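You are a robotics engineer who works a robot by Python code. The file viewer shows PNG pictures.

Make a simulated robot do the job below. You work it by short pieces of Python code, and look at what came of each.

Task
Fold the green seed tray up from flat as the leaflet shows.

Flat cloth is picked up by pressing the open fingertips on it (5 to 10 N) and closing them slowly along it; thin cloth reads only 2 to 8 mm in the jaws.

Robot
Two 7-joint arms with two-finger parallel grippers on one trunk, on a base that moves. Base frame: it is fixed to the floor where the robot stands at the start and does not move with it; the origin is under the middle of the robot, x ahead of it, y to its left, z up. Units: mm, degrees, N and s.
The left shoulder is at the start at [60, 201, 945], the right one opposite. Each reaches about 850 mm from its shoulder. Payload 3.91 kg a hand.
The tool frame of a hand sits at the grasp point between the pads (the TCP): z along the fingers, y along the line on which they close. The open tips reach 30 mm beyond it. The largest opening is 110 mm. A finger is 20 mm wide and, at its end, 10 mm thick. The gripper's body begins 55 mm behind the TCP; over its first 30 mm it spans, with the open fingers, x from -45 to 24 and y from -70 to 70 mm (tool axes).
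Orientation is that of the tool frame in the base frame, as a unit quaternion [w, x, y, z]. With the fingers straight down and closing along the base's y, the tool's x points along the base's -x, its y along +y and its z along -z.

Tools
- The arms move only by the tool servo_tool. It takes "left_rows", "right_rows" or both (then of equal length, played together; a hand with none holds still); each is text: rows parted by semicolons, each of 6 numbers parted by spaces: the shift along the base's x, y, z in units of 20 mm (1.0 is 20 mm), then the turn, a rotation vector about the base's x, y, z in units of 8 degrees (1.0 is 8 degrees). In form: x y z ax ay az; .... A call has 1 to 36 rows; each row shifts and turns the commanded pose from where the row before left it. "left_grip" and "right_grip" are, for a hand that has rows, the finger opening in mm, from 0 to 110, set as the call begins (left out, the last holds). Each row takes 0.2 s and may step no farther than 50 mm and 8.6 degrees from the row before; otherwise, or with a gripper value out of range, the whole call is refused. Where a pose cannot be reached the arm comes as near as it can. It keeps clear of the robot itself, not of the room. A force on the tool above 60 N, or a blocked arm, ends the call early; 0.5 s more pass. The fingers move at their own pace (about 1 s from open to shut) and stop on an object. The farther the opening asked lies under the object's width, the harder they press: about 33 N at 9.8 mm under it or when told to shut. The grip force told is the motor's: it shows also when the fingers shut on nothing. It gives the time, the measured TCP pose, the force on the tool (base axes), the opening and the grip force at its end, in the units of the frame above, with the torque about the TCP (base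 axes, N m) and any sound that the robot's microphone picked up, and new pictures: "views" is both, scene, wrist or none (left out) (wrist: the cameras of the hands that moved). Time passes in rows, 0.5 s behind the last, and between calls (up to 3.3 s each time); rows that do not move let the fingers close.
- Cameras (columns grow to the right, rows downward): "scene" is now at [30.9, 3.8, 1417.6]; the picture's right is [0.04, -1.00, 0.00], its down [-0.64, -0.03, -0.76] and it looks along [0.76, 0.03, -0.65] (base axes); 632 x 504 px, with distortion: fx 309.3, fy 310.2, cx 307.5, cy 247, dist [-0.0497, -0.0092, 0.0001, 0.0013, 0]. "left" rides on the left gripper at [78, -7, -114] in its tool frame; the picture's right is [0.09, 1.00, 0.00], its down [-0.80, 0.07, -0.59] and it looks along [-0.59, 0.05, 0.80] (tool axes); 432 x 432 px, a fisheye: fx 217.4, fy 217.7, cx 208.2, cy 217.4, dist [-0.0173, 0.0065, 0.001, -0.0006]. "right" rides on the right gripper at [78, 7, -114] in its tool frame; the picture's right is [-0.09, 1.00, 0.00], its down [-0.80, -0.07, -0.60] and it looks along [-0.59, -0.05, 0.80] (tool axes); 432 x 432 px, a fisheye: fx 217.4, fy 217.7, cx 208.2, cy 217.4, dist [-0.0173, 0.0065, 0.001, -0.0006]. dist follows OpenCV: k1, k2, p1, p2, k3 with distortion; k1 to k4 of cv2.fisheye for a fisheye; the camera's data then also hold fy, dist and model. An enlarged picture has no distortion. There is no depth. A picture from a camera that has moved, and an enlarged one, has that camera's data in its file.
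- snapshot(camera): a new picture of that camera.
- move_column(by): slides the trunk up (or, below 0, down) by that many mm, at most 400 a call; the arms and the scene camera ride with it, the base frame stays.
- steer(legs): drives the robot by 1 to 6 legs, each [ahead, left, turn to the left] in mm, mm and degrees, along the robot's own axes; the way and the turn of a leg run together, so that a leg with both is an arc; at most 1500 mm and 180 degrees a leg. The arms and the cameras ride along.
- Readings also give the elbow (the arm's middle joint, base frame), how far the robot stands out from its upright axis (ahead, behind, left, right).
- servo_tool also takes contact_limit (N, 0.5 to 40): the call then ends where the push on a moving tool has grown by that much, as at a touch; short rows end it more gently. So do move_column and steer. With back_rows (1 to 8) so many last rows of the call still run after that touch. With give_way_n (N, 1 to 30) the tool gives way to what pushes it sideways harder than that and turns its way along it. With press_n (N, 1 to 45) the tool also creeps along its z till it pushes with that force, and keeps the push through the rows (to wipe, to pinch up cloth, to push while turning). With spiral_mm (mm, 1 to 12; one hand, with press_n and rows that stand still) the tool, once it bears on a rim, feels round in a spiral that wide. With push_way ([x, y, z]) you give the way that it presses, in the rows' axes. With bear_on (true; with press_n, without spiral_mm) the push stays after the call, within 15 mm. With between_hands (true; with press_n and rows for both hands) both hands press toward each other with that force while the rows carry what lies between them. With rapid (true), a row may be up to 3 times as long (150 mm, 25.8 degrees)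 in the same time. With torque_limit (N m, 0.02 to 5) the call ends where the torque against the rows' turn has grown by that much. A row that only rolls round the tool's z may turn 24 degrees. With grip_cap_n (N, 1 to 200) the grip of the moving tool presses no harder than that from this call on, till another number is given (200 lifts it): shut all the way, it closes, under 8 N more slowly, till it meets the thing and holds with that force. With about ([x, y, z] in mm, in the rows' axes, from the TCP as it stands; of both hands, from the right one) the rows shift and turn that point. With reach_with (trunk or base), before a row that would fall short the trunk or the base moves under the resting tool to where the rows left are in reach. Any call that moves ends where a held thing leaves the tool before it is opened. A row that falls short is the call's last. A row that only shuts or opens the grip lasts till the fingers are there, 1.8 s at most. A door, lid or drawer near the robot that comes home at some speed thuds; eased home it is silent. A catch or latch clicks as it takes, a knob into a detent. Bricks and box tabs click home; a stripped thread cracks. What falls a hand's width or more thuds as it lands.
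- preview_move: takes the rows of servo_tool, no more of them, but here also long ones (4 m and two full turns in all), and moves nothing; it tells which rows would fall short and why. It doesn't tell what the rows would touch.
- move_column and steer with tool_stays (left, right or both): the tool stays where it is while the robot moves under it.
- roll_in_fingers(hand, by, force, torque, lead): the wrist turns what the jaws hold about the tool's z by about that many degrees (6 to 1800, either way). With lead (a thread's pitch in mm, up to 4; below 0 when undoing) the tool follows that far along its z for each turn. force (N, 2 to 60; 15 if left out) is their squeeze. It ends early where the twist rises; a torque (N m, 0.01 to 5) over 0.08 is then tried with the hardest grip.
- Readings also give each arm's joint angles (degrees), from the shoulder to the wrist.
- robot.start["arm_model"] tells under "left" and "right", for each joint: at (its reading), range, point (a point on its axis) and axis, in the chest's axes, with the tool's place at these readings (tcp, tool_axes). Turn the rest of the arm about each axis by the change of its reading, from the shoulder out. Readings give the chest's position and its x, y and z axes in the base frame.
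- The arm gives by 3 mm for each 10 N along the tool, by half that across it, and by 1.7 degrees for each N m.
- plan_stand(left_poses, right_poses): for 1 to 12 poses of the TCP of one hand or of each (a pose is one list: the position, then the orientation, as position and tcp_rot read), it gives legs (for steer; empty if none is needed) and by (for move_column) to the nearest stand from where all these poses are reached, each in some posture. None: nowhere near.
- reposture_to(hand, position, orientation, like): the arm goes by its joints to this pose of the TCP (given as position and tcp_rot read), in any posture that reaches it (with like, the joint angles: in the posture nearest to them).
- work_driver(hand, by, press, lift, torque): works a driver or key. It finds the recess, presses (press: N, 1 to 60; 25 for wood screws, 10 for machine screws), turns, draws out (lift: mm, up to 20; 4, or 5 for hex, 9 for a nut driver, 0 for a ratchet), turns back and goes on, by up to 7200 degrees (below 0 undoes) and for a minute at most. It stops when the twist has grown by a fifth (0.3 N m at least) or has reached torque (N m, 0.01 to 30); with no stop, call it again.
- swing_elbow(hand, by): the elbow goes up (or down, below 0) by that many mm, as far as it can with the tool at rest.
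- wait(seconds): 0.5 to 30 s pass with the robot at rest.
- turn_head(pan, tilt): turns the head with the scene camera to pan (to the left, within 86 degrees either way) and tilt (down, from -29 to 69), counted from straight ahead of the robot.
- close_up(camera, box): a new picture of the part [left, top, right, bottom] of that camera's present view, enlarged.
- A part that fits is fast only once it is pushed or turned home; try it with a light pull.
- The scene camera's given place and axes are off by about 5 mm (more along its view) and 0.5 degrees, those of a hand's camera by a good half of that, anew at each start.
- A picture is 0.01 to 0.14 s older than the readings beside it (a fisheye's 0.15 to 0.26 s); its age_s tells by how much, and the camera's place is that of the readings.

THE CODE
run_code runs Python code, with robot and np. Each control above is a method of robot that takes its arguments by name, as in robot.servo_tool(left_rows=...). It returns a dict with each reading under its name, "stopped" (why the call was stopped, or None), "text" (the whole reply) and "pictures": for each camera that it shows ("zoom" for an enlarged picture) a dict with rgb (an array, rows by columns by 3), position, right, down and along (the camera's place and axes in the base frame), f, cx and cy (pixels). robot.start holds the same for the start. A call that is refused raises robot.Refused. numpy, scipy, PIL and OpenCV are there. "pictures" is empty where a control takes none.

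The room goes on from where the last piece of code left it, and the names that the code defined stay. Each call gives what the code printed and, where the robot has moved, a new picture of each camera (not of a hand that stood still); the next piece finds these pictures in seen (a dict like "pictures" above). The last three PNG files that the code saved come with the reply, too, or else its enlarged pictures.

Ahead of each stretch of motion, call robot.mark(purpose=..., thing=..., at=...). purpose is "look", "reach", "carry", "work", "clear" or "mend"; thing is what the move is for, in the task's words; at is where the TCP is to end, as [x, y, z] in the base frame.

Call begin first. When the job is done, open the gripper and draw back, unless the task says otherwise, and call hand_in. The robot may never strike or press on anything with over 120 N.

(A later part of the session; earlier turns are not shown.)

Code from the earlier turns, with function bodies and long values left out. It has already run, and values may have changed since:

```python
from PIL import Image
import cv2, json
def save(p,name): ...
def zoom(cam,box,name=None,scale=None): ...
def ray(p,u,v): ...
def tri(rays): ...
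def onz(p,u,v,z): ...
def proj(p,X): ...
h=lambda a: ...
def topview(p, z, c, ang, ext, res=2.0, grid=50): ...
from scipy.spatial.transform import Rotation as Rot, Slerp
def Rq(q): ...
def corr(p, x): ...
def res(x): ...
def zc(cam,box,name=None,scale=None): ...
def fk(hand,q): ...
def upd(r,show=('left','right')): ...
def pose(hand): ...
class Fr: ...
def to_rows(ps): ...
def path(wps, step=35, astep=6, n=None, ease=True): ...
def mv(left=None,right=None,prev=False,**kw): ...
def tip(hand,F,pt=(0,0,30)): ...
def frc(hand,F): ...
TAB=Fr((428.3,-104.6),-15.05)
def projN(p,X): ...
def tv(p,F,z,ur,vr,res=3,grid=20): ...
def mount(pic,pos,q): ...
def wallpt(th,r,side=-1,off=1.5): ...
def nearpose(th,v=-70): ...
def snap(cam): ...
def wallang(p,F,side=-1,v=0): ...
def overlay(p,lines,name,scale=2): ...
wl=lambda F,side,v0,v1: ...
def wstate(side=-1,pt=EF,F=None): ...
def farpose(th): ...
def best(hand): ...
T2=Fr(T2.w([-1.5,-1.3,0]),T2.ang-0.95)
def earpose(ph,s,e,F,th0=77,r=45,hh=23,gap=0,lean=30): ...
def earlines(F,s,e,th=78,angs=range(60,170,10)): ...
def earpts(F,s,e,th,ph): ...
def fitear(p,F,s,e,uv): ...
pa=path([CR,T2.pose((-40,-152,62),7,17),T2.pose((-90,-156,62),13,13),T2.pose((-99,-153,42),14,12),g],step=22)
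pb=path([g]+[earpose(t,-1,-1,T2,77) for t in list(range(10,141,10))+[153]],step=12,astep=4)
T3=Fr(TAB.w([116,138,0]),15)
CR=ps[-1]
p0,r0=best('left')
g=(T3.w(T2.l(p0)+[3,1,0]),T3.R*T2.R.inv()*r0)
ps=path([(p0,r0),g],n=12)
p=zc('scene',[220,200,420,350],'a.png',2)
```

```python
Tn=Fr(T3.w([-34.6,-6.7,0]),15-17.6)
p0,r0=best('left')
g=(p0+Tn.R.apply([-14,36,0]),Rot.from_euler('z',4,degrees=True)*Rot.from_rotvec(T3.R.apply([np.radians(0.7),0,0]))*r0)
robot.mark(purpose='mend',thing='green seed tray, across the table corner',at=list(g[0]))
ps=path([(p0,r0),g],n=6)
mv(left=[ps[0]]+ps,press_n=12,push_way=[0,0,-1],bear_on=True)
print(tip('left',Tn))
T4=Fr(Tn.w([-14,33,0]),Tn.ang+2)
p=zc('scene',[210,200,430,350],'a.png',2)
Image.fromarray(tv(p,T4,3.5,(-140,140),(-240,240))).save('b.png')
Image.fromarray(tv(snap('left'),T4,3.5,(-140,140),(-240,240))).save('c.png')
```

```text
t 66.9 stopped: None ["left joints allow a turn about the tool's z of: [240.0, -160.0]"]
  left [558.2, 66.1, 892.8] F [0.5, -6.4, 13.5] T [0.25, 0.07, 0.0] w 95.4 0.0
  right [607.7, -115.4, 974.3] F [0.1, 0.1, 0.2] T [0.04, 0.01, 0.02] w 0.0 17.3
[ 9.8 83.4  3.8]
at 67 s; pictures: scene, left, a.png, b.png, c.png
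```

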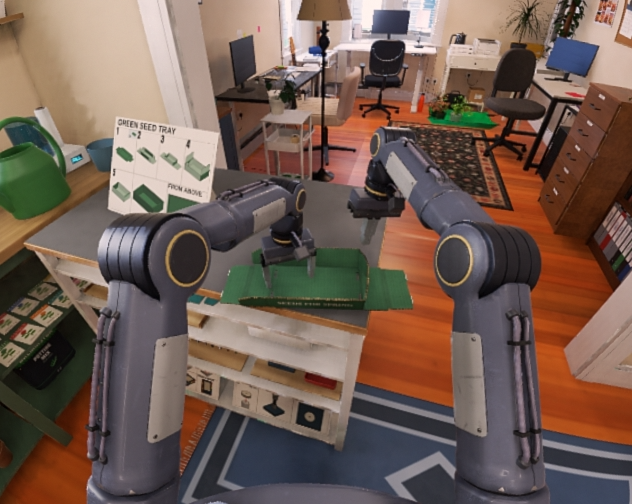

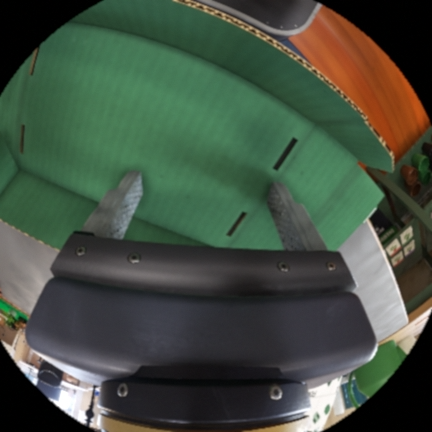

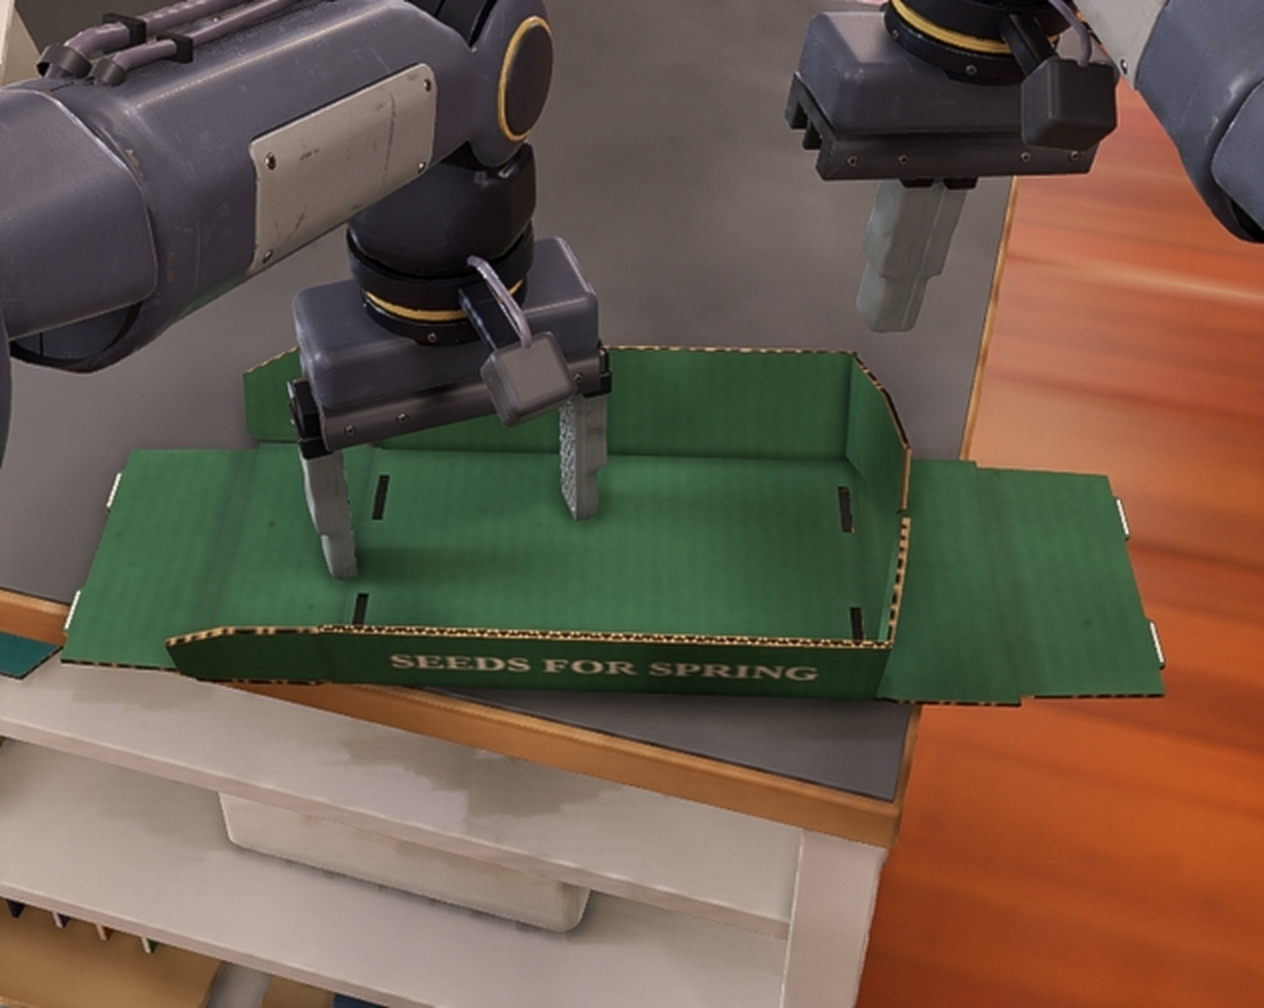

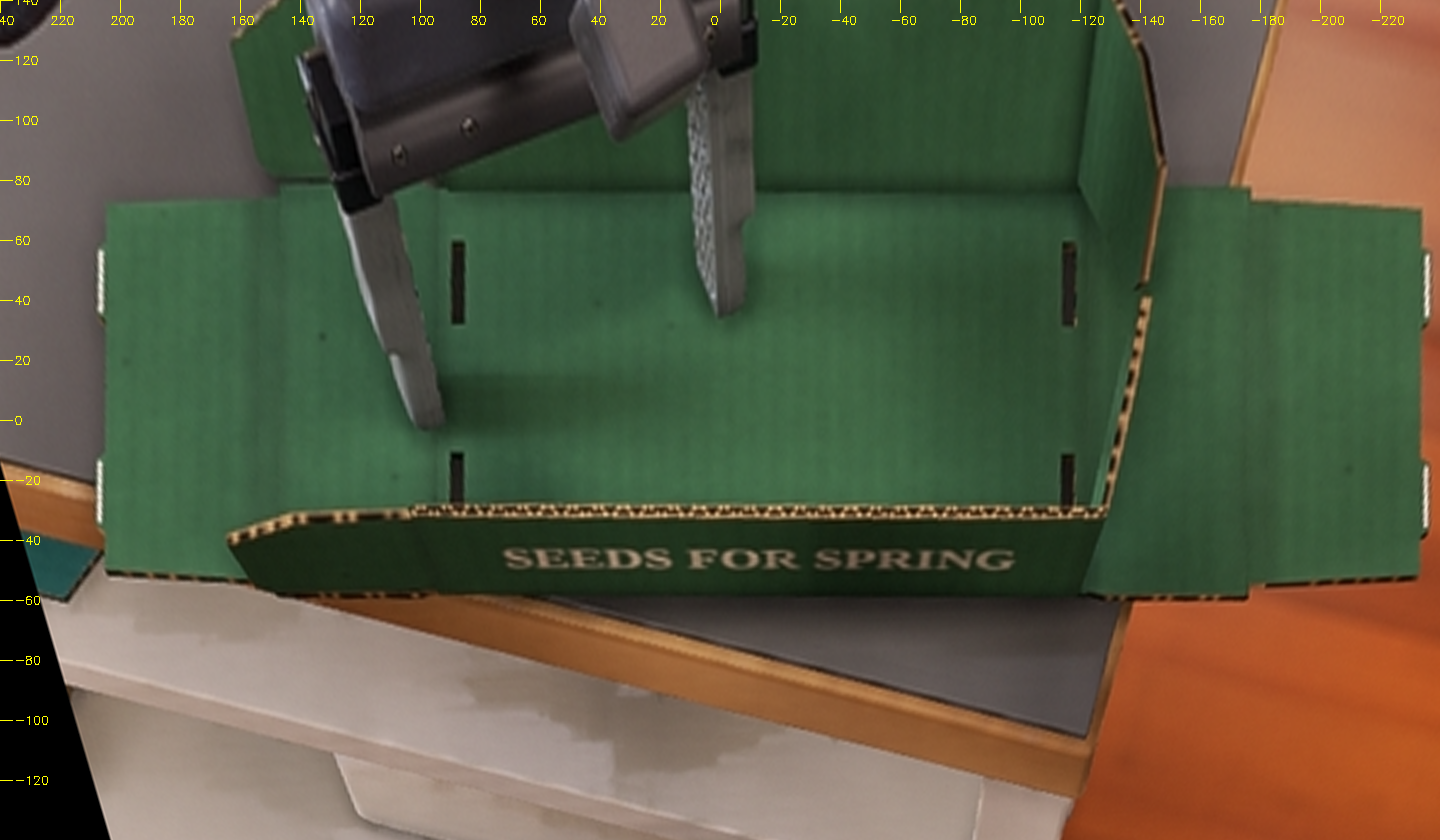

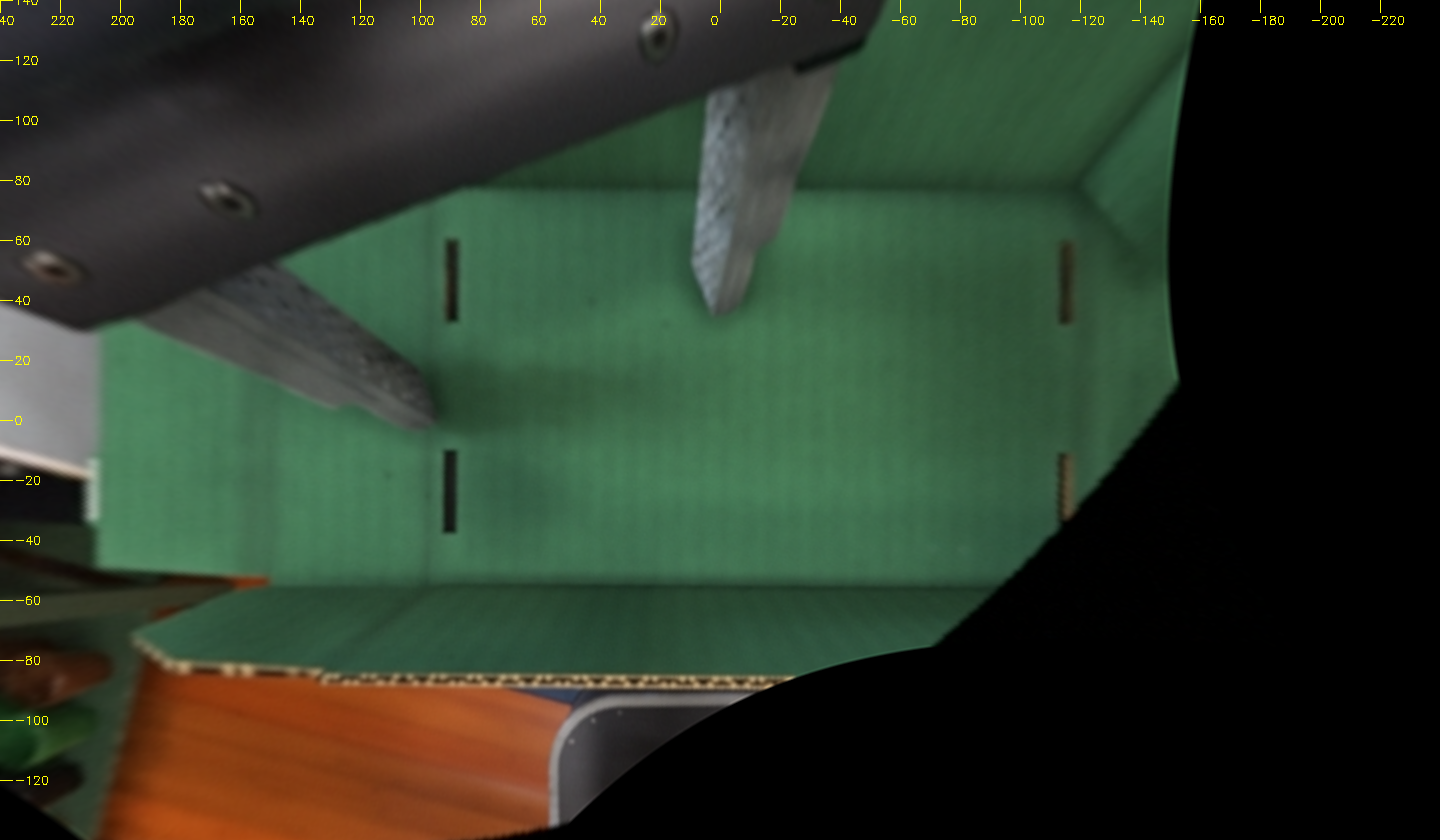

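```python
T5=Fr(T4.w([11,-13.8,0]),T4.ang-0.15);print(T5.c,T5.ang)
def earpose(ph,s,e,F,th0=77,r=45,hh=23,gap=0,lean=30,p0=14):
    th=np.radians(th0+6*np.cos(np.radians(ph))*np.clip(ph/65,0,1));f=np.radians(ph)
    a=np.array([s*np.cos(th),0,np.sin(th)]);m=np.array([-s*np.sin(th),0,np.cos(th)]);ev=np.array([0,e,0.])
    d=np.cos(f)*ev+np.sin(f)*m;n=np.sin(f)*ev-np.cos(f)*m
    pitch=-s*np.interp(ph,[0,90],[p0,0]);ln=-e*np.interp(ph,[0,110],[12,lean])
    Rl=F.R.inv()*F.rot(pitch,ln)
    sup=max(-n@Rl.apply([i*9,j*9,0]) for i in(-1,1) for j in(-1,1))
    return F.pose(np.array([s*67,e*106,2])+hh*a+r*d+(1.5+sup+gap)*n,pitch,ln)
gl=earpose(0,1,1,T5,70,gap=15,p0=4);gr=T5.pose((0,-38,7))
print(T5.l(gl[0]+gl[1].apply([0,0,30])))
CL=best('left');CR=best('right');q=tip('left',T5)
yaw0=T3.ang+4+1.6-T5.ang
pl_=path([CL,(CL[0]+[0,0,25],CL[1]),T5.pose((45,115,70),0,-6,yaw0*0.5),T5.pose((92,150,66),-3,-11,2),T5.pose((104,152,45),-4,-12),gl],n=14)
pr_=path([CR,T5.pose((0,-65,82),0,3,3),T5.pose((0,-40,55)),gr],n=11)
pr_=[pr_[0]]*3+pr_
mv(left=pl_,right=pr_,prev=True)
for a,b in zip(pl_,pr_): print(T5.l(a[0]+a[1].apply([0,0,30])),T5.l(b[0]+b[1].apply([0,0,30])))
```

```text
[542.8   2.8 859. ] -0.7500000000000014
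[ 99.  151.   14.8]
every row is in reach
[14.1 63.5  4.1] [  65.  -113.3   85.2]
[14.1 63.5 10.1] [  65.  -113.3   85.2]
[14.1 63.5 23.9] [  65.  -113.3   85.2]
[15.3 65.9 38. ] [  65.  -113.3   85.2]
[21.  76.9 51.2] [  57.8 -110.4   85.2]
[29.8 92.7 62.3] [  40.9 -102.8   85. ]
[ 39.8 108.4  69. ] [ 21.9 -92.3  84.5]
[ 50.3 120.6  70. ] [  8.1 -81.3  83.7]
[ 64.5 133.3  69.4] [  0.8 -70.   82.6]
[ 79.8 144.3  68.1] [ -0.  -57.   78.2]
[ 92.4 150.1  65.9] [ -0.  -42.8  62.8]
[102.8 151.8  51.2] [ -0.  -39.3  46.4]
[103.7 151.9  33.9] [ -0.  -38.3  28.4]
[101.2 151.4  20.4] [ -0.  -38.   13.4]
[ 99.  151.   14.8] [ -0. -38.   7.]
at 67 s; pictures: scene
```

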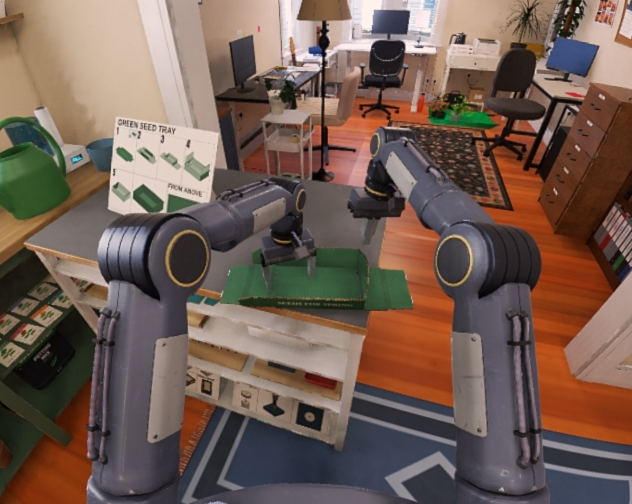

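```python
gl=earpose(0,1,1,T5,70,hh=27,gap=15,p0=4);gr=T5.pose((0,-38,8))
CL=(CL[0]+[0,2,-3],CL[1])
pl_=path([CL,(CL[0]+[0,0,28],CL[1]),T5.pose((45,115,72),0,-6,yaw0*0.5),T5.pose((92,150,68),-3,-11,2),T5.pose((104,152,45),-4,-12),gl],n=14)
pr_=path([CR,T5.pose((0,-62,82),0,3,3),T5.pose((0,-39,55)),gr],n=11)
pr_=[pr_[0]]*3+pr_
robot.mark(purpose='reach',thing='floor of the tray (right hand) and its far left ear (left hand)',at=list(gr[0]))
mv(left=pl_,right=pr_,left_grip=0,right_grip=80)
print(tip('left',T5),tip('right',T5))
Z0=lambda n:';'.join(['0 0 0 0 0 0']*n)
robot.mark(purpose='work',thing='floor of the tray, held down',at=list(T5.pose((0,-38,3))[0]))
upd(robot.servo_tool(right_rows=Z0(5),press_n=20,push_way=[0,0,-1],bear_on=True))
print(tip('left',T5),tip('right',T5))
p=zc('scene',[210,200,430,350],'a.png',2)
Image.fromarray(tv(snap('right'),T5,3.5,(-140,140),(-240,240))).save('c.png')
```

```text
t 70.9 stopped: None ["left joints allow a turn about the tool's z of: [180.0, -170.0]", "right joints allow a turn about the tool's z of: [180.0, -220.0]"]
  left [646.2, 159.8, 902.9] F [-0.5, 0.2, -0.1] T [-0.02, 0.01, 0.02] w 0.0 24.6
  right [543.1, -35.8, 897.9] F [0.0, -0.1, -0.5] T [-0.04, 0.0, 0.0] w 80.2 0.0
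[ 99.2 152.3  14.6] [  0.6 -38.4   8.9]
t 72.1 stopped: None ["right joints allow a turn about the tool's z of: [180.0, -220.0]"]
  left [646.1, 159.8, 901.6] F [-0.3, 0.0, 0.2] T [0.02, -0.04, 0.03] w 0.0 25.4
  right [542.3, -34.7, 893.1] F [-3.2, -1.3, 20.4] T [-0.25, 0.12, 0.03] w 80.2 0.1
[ 99.1 152.3  13.3] [  0.  -37.5   4.1]
at 72 s; pictures: scene, right, left, a.png, c.png
```

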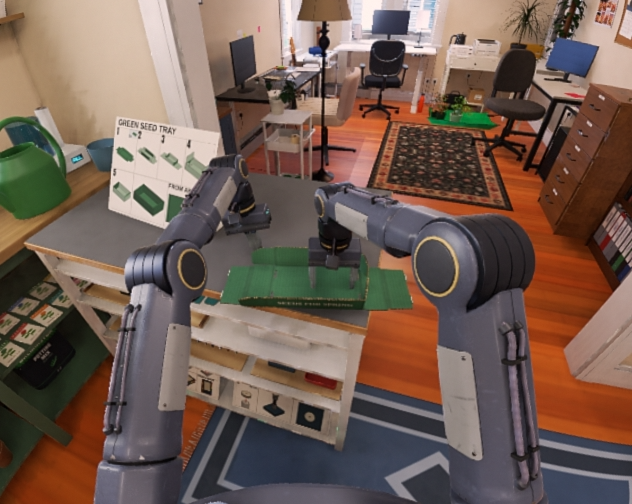

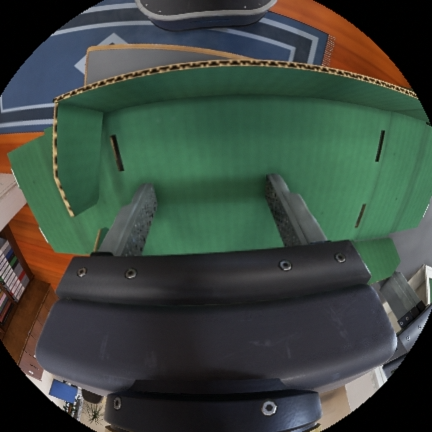

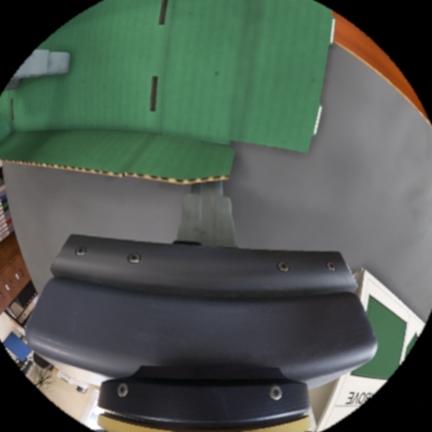

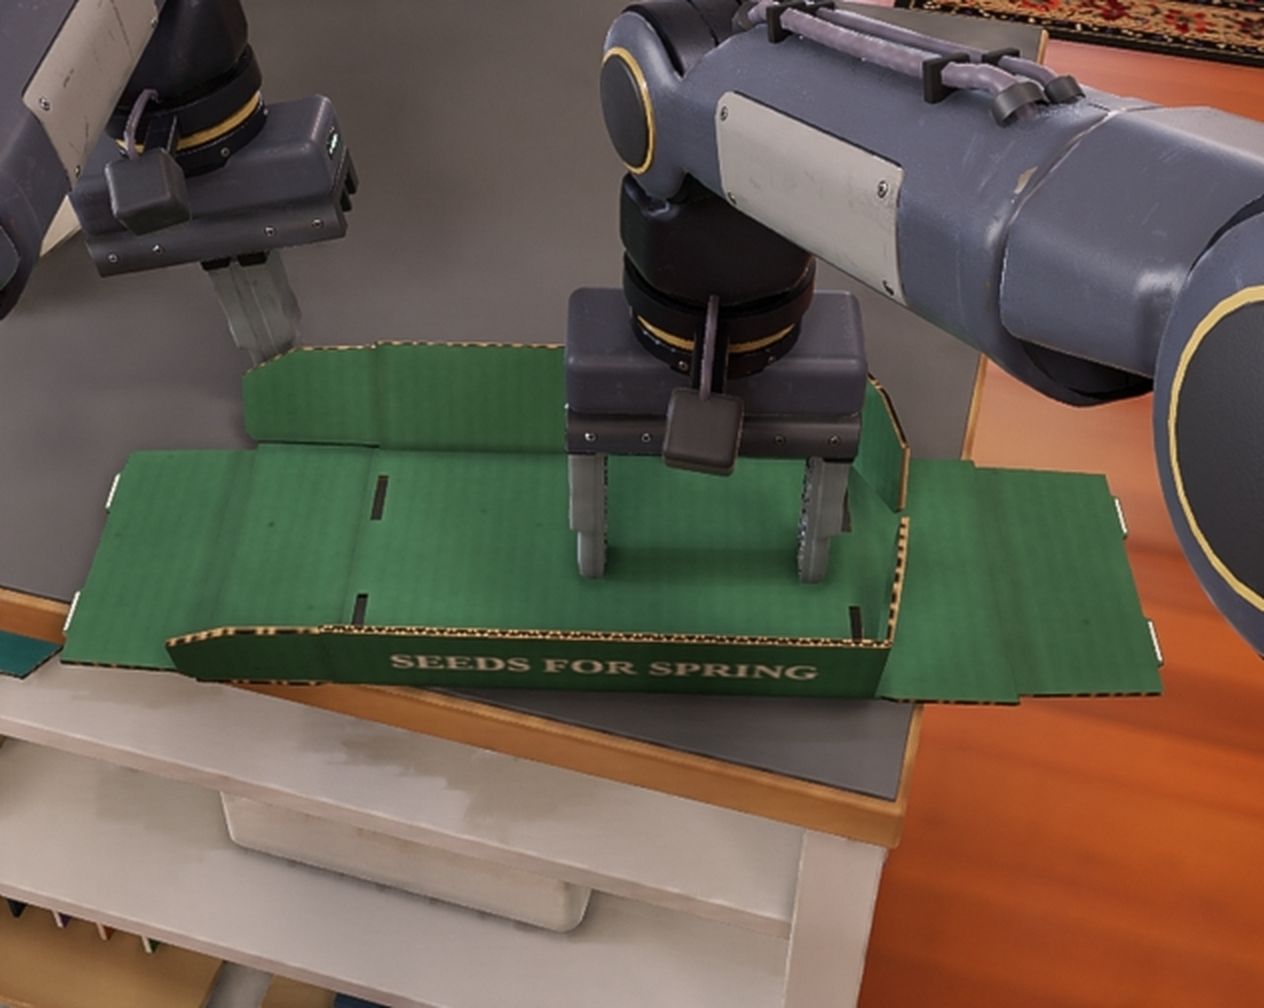

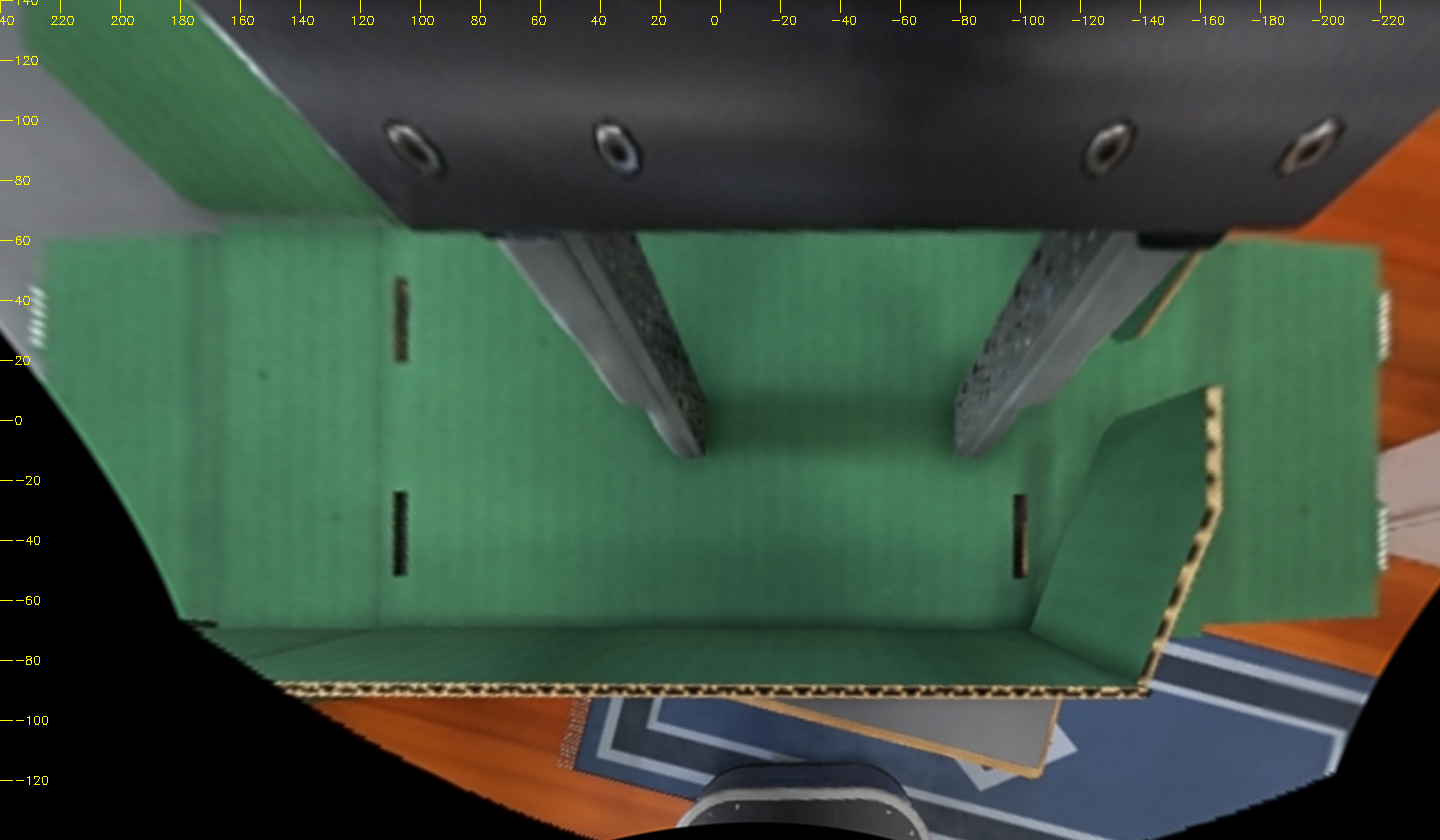

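```python
CL=(best('left')[0],gl[1])
ps=path([CL]+[earpose(t,1,1,T5,77,hh=21,p0=4) for t in list(range(10,141,10))+[154]],step=12,astep=4)
robot.mark(purpose='work',thing='far left ear of the tray',at=list(ps[-1][0]))
mv(left=ps,prev=True)
mv(left=ps);CL=ps[-1]
print(tip('left',T5),T5.l(CL[0]+CL[1].apply([0,0,30])),frc('left',T5))
overlay(zc('scene',[225,235,325,315]),earlines(T5,1,1,72,(120,140,160)),'a.png')
```

```text
every row is in reach
t 76.2 stopped: None ["left joints allow a turn about the tool's z of: [200.0, -180.0]"]
  left [588.9, 89.3, 917.5] F [-0.3, 0.7, 0.3] T [0.04, 0.01, 0.0] w 0.0 24.9
  right [542.3, -34.7, 893.1] F [-2.7, -2.0, 20.2] T [-0.24, 0.09, -0.04] w 80.2 0.0
[44.9 72.3 32.4] [45.3 70.5 31.4] [-0.3  0.7  0.3]
at 76 s; pictures: scene, left, a.png
```

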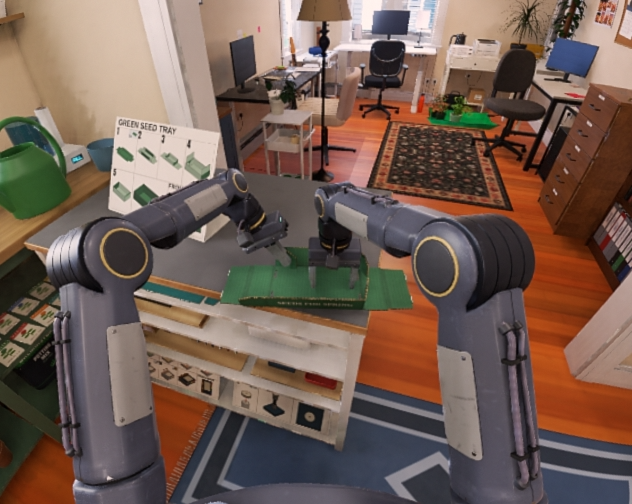

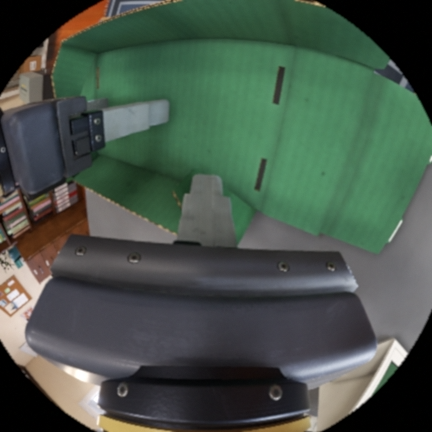

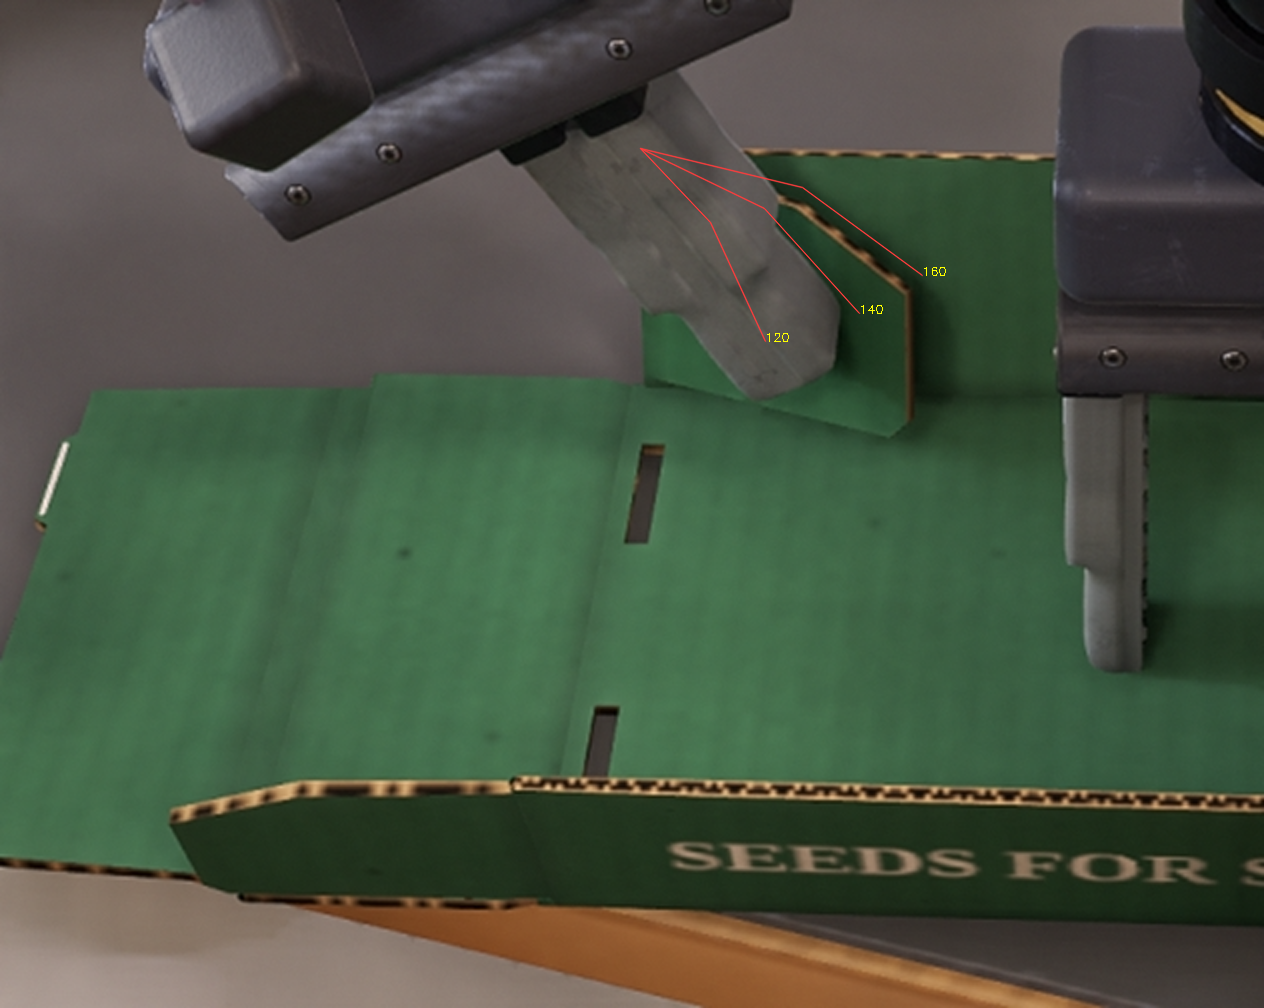

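```python
g=earpose(0,-1,1,T5,75,gap=9)
robot.mark(purpose='reach',thing='near left ear of the tray',at=list(g[0]))
pa=path([CL]+[earpose(t,1,1,T5,80,hh=20,r=48) for t in (130,110,90)]+[T5.pose((5,136,29),0,-24),T5.pose((-40,152,62),7,-17),T5.pose((-90,156,62),13,-13),T5.pose((-100,153,42),14,-12),g],step=20)
pb=path([g]+[earpose(t,-1,1,T5,77,hh=21) for t in list(range(10,141,10))+[154]],step=12,astep=4)
mv(left=(pa+pb[1:])[:37],prev=True)
mv(left=pa);CL=(best('left')[0],g[1])
robot.mark(purpose='work',thing='near left ear of the tray',at=list(pb[-1][0]))
ps=path([CL]+[earpose(t,-1,1,T5,77,hh=21) for t in list(range(10,141,10))+[154]],step=12,astep=4)
mv(left=ps);CL=ps[-1]
print(tip('left',T5),T5.l(CL[0]+CL[1].apply([0,0,30])),frc('left',T5))
overlay(zc('scene',[225,240,325,320]),earlines(T5,-1,1,72,(120,140,160)),'a.png')
```

```text
every row is in reach
t 80.0 stopped: None ["left joints allow a turn about the tool's z of: [230.0, -220.0]"]
  left [446.7, 160.4, 905.8] F [-0.1, -0.4, 0.0] T [-0.01, 0.02, 0.0] w 0.0 25.3
  right [542.4, -34.7, 893.1] F [-2.8, -1.2, 19.8] T [-0.23, 0.06, 0.01] w 80.2 0.1
t 83.5 stopped: None ["left joints allow a turn about the tool's z of: [220.0, -200.0]"]
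  left [499.2, 88.2, 919.3] F [-0.2, -0.7, 0.0] T [-0.02, -0.06, 0.04] w 0.0 24.6
  right [542.5, -34.6, 893.1] F [-1.6, -1.1, 20.7] T [-0.29, 0.07, 0.01] w 80.2 0.1
[-44.8  70.   34.2] [-45.3  70.5  31.4] [-0.2 -0.7  0. ]
at 84 s; pictures: scene, left, a.png
```

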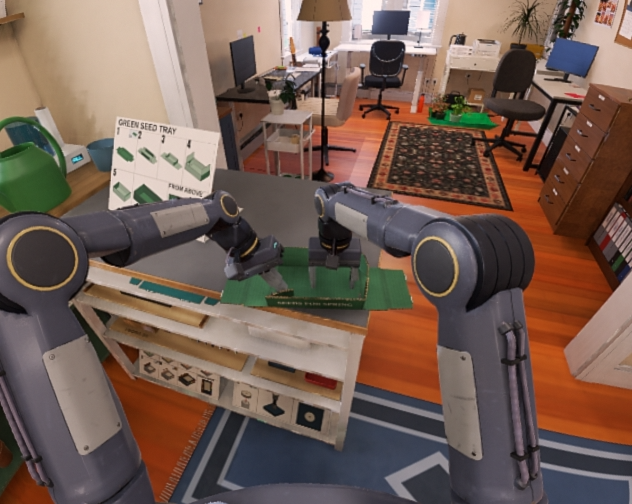

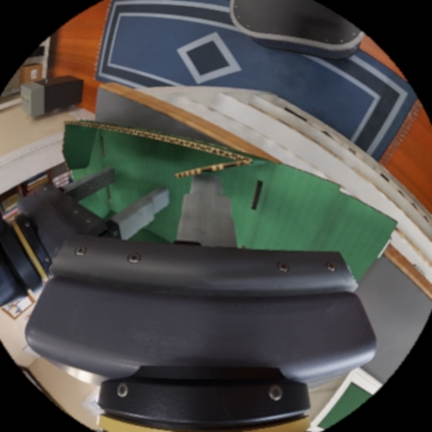

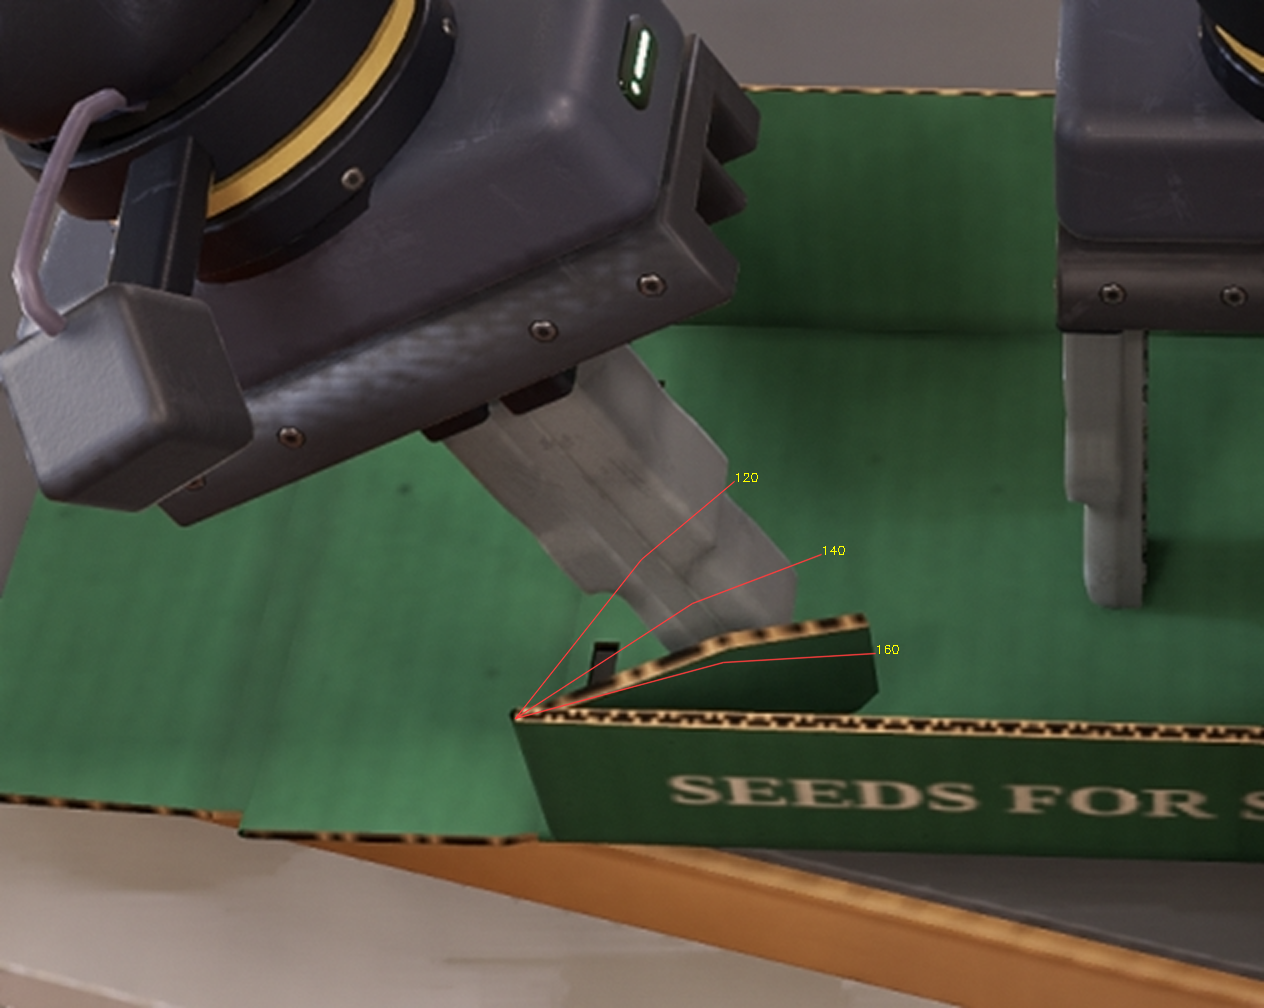

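```python
import math
from scipy.optimize import minimize
LEN=[53.5,6.4,51.2]
def chain(q):
    P=[np.array([0,1.5])];a=0
    for L,t in zip(LEN,q):
        a+=t;P.append(P[-1]+L*np.array([-math.cos(a),math.sin(a)]))
    return P
def fingers(c,b,w):
    b=math.radians(b);y=np.array([math.cos(b),math.sin(b)]);up=np.array([-math.sin(b),math.cos(b)])
    prof=[(0,85),(0,0),(9,0),(10,28),(15,29),(15,85)]
    return [[np.array(c)+s*y*(w/2+t)+up*l for t,l in prof] for s in(-1,1)]
def fpts(c,b,w):
    out=[]
    for f in fingers(c,b,w):
        for (p,q),n in zip(zip(f[:-1],f[1:]),(60,7,20,4,40)):
            out+=[p+(q-p)*i/n for i in range(n)]
    return np.array(out)
def contacts(q,X):
    P=chain(q);D=[];Tt=[]
    for i in range(3):
        d=(P[i+1]-P[i])/LEN[i];t=np.clip((X-P[i])@d,0,LEN[i]);D.append(X-P[i]-t[:,None]*d);Tt.append(t)
    D=np.array(D);n=np.linalg.norm(D,axis=2);k=n.argmin(0);j=np.arange(len(X))
    return n[k,j],k,np.array(Tt)[k,j],D[k,j]/n[k,j][:,None]
def sim(keys,mu=0.6,My=(117,112,110),te=(68,68,68),K=30):
    q=np.zeros(3);rest=np.zeros(3);My=np.array(My,float);te=np.radians(te);kk=My/te;out=[];Xp=fpts(keys[0][:2],*keys[0][2:])
    for a,b in zip(keys[:-1],keys[1:]):
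        a=np.array(a,float);b=np.array(b,float);n=int(max(np.linalg.norm(b[:2]-a[:2])+abs(b[2]-a[2])*.6+abs(b[3]-a[3])/2,1)/0.5)
        for i in range(1,n+1):
            s=a+(b-a)*i/n;X=fpts(s[:2],s[2],s[3])
            d,k,t,nn=contacts(q,Xp);act=np.where(d<1.6)[0];P0=chain(q);near=d<6
            def E_(x):
                e=np.abs(x-rest);en=np.sum(np.where(e<te,.5*kk*e*e,My*(e-te/2)))
                if near.any(): en+=.5*K*np.sum(np.clip(1.6-contacts(x,X[near])[0],0,None)**2)
                en+=.5*2e4*max(x[0]-math.radians(93),0)**2
                P1=chain(x)
                for j in act:
                    f=t[j]/LEN[k[j]];dp=(P1[k[j]]-P0[k[j]])*(1-f)+(P1[k[j]+1]-P0[k[j]+1])*f-(X[j]-Xp[j])
                    en+=mu*K*(1.6-d[j])*math.hypot(dp[0]*nn[j][1]-dp[1]*nn[j][0],0.03)
                return en
            q=minimize(E_,q,method='Nelder-Mead',options={'initial_simplex':np.vstack([q,q+np.eye(3)*0.004]),'xatol':1e-4,'fatol':1e-4}).x
            rest=np.clip(rest,q-te,q+te);Xp=X
        d,k,t,nn=contacts(q,X);act=np.where(d<1.6)[0]
        print(b,np.degrees(q),[('AB'[j//131],int(k[j]),round(t[j]),round(K*(1.6-d[j]),1)) for j in act])
        out.append((b,q.copy()))
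    return out
def draw(out,name):
    W=330;im=np.full((W*((len(out)+3)//4),W*4,3),255,np.uint8)
    for i,(s,q) in enumerate(out):
        t=np.full((W,W,3),255,np.uint8);f=lambda P:np.array([[(p[0]+125)*1.7,W-40-p[1]*1.7] for p in P],np.int32)
        cv2.polylines(t,[f([(70,0),(0,0)]),f([(3,4),(3,58)])],False,(150,150,150),2)
        cv2.polylines(t,[f(chain(q))],False,(0,140,0),4)
        for g in fingers(s[:2],s[2],s[3]): cv2.polylines(t,[f(g)],True,(0,0,0),1)
        im[i//4*W:(i//4+1)*W,i%4*W:(i%4+1)*W]=t
    Image.fromarray(im).save(name)
def fromA(x,z,b,w): return (x+w/2*math.cos(math.radians(b)),z+w/2*math.sin(math.radians(b)),b,w)
keys=[(-98,-14,50,0),(-85,20,55,0),fromA(-82,14,60,42),fromA(-60,20,60,42),fromA(-42,26,60,42),fromA(-22,35,60,42),fromA(-3,41,60,42),fromA(-2,41,45,42),fromA(-2,37,30,42),fromA(-2,28,18,42),fromA(-2,19,5,22),fromA(-2,17,0,12)]
import time;t0=time.time();out=sim(keys);draw(out,'a.png');print(time.time()-t0)
```

```text
[-85.  20.  55.   0.] [ 37.7 -17.4 -23. ] [('B', 2, 39, np.float64(7.9)), ('B', 2, 41, np.float64(34.7)), ('B', 2, 42, np.float64(34.4)), ('B', 2, 43, np.float64(7.6))]
[-71.5  32.2  60.   42. ] [ 65.2 -17.6 -33.9] [('B', 2, 36, np.float64(2.3)), ('B', 2, 38, np.float64(15.6)), ('B', 2, 39, np.float64(28.8)), ('B', 2, 40, np.float64(42.1)), ('B', 2, 42, np.float64(40.7)), ('B', 2, 43, np.float64(27.4)), ('B', 2, 44, np.float64(14.2)), ('B', 2, 46, np.float64(0.9))]
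[-49.5  38.2  60.   42. ] [0. 0. 0.] []
[-31.5  44.2  60.   42. ] [0. 0. 0.] []
[-11.5  53.2  60.   42. ] [0. 0. 0.] []
[ 7.5 59.2 60.  42. ] [0. 0. 0.] []
[12.8 55.8 45.  42. ] [0. 0. 0.] []
[16.2 47.5 30.  42. ] [0. 0. 0.] []
[18.  34.5 18.  42. ] [0. 0. 0.] []
[ 9. 20.  5. 22.] [0. 0. 0.] []
[ 4. 17.  0. 12.] [0. 0. 0.] []
2.0535073280334473
at 84 s; pictures: a.png
```

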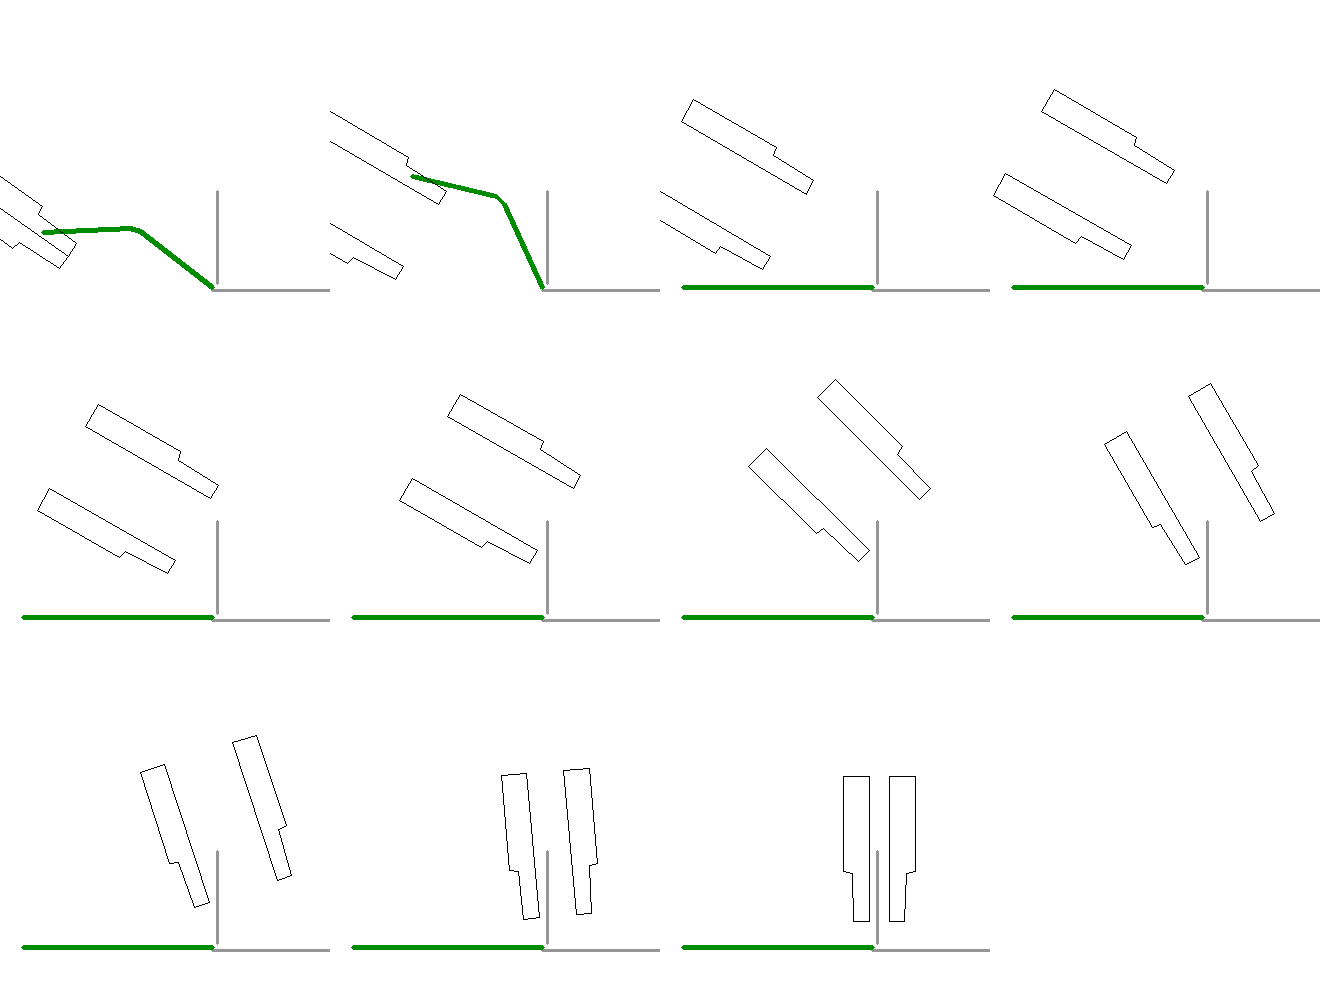

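```python
keys=[(-102,-24,50,0),(-102,0,50,0),(-94,22,52,0),fromA(-88,10,56,42),fromA(-65,20,58,42),fromA(-44,27,58,42),fromA(-23,35,58,42),fromA(-3,41,58,42),fromA(-2,41,45,42),fromA(-2,37,30,42),fromA(-2,28,18,42),fromA(-2,19,5,22),fromA(-2,17,0,12)]
for mu in (0.3,1.0,0.6):
    print(mu);out=sim(keys,mu)
draw(out,'a.png')
```

```text
0.3
[-102.    0.   50.    0.] [6.6 3.6 3.2] [('B', 2, 51, np.float64(0.1))]
[-94.  22.  52.   0.] [14.4  8.1  7.3] [('B', 2, 51, np.float64(0.2))]
[-76.3  27.4  56.   42. ] [34.9 13.3 10.3] [('B', 2, 19, np.float64(0.9))]
[-53.9  37.8  58.   42. ] [52.5 17.7 12.5] [('B', 2, 14, np.float64(1.5))]
[-32.9  44.8  58.   42. ] [70.5 19.  12.5] [('B', 2, 12, np.float64(1.7))]
[-11.9  52.8  58.   42. ] [82.8 22.5 16.6] [('B', 2, 12, np.float64(0.0)), ('B', 2, 13, np.float64(0.1)), ('B', 2, 14, np.float64(0.2)), ('B', 2, 16, np.float64(0.2)), ('B', 2, 17, np.float64(0.3)), ('B', 2, 18, np.float64(0.3)), ('B', 2, 20, np.float64(0.4))]
[ 8.1 58.8 58.  42. ] [91.  26.3 20.6] [('B', 2, 22, np.float64(1.5))]
[12.8 55.8 45.  42. ] [93.  35.3 28.1] [('B', 2, 23, np.float64(1.9))]
[16.2 47.5 30.  42. ] [93.  50.3 41.6] [('B', 2, 26, np.float64(2.6))]
[18.  34.5 18.  42. ] [89.  63.5 56.9] [('A', 0, 27, np.float64(1.4)), ('B', 2, 37, np.float64(2.5))]
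[ 9. 20.  5. 22.] [88.2 98.1 61.5] [('A', 0, 19, np.float64(2.1)), ('A', 0, 18, np.float64(4.5)), ('B', 2, 37, np.float64(2.7))]
[ 4. 17.  0. 12.] [ 89.5 110.7  65.1] [('A', 0, 54, np.float64(0.8)), ('A', 0, 52, np.float64(1.1)), ('A', 0, 51, np.float64(0.7)), ('A', 0, 50, np.float64(0.4)), ('A', 0, 48, np.float64(0.0)), ('B', 2, 36, np.float64(2.9))]
1.0
[-102.    0.   50.    0.] [6.6 3.5 3.2] [('B', 2, 51, np.float64(0.1))]
[-94.  22.  52.   0.] [14.7  7.8  7. ] [('B', 2, 51, np.float64(0.2))]
[-76.3  27.4  56.   42. ] [32.5 17.2 13.9] [('B', 2, 20, np.float64(1.1))]
[-53.9  37.8  58.   42. ] [45.3 29.9 24. ] [('B', 2, 18, np.float64(2.2))]
[-32.9  44.8  58.   42. ] [62.4 33.3 25.4] [('B', 2, 14, np.float64(0.2)), ('B', 2, 15, np.float64(0.9)), ('B', 2, 17, np.float64(1.5))]
[-11.9  52.8  58.   42. ] [85.  18.8 13.5] [('B', 2, 19, np.float64(1.2))]
[ 8.1 58.8 58.  42. ] [93.1 23.8 17.5] [('B', 2, 21, np.float64(1.4))]
[12.8 55.8 45.  42. ] [93.2 36.1 26.8] [('B', 2, 23, np.float64(1.9))]
[16.2 47.5 30.  42. ] [93.3 52.  39.3] [('B', 2, 26, np.float64(2.5))]
[18.  34.5 18.  42. ] [93.1 65.9 52.8] [('B', 2, 33, np.float64(2.6))]
[ 9. 20.  5. 22.] [ 88.3 103.2  56. ] [('A', 0, 19, np.float64(0.9)), ('A', 0, 18, np.float64(3.4)), ('B', 2, 36, np.float64(2.5))]
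[ 4. 17.  0. 12.] [ 89.5 112.1  63.6] [('A', 0, 54, np.float64(0.8)), ('A', 0, 52, np.float64(1.1)), ('A', 0, 51, np.float64(0.7)), ('A', 0, 50, np.float64(0.4)), ('A', 0, 48, np.float64(0.0)), ('B', 2, 36, np.float64(2.9))]
0.6
[-102.    0.   50.    0.] [6.6 3.5 3.2] [('B', 2, 51, np.float64(0.1))]
[-94.  22.  52.   0.] [14.5  7.9  7.2] [('B', 2, 51, np.float64(0.2))]
[-76.3  27.4  56.   42. ] [34.2 14.4 11.4] [('B', 2, 19, np.float64(1.0))]
[-53.9  37.8  58.   42. ] [50.7 21.3 15.7] [('B', 2, 14, np.float64(1.8))]
[-32.9  44.8  58.   42. ] [68.1 24.  16.7] [('B', 2, 13, np.float64(2.1))]
[-11.9  52.8  58.   42. ] [83.6 21.2 15.6] [('B', 2, 18, np.float64(0.1)), ('B', 2, 19, np.float64(1.2))]
[ 8.1 58.8 58.  42. ] [93.  23.7 17.9] [('B', 2, 21, np.float64(1.4))]
[12.8 55.8 45.  42. ] [93.1 35.7 27.5] [('B', 2, 23, np.float64(1.9))]
[16.2 47.5 30.  42. ] [93.1 51.  40.6] [('B', 2, 26, np.float64(2.5))]
[18.  34.5 18.  42. ] [89.4 64.7 55.5] [('B', 2, 37, np.float64(2.4))]
[ 9. 20.  5. 22.] [ 88.3 100.5  58.9] [('A', 0, 19, np.float64(1.6)), ('A', 0, 18, np.float64(4.0)), ('B', 2, 36, np.float64(2.6))]
[ 4. 17.  0. 12.] [ 89.5 110.8  65. ] [('A', 0, 54, np.float64(0.8)), ('A', 0, 52, np.float64(1.1)), ('A', 0, 51, np.float64(0.7)), ('A', 0, 50, np.float64(0.4)), ('A', 0, 48, np.float64(0.0)), ('B', 2, 36, np.float64(2.9))]
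at 84 s; pictures: a.png
```

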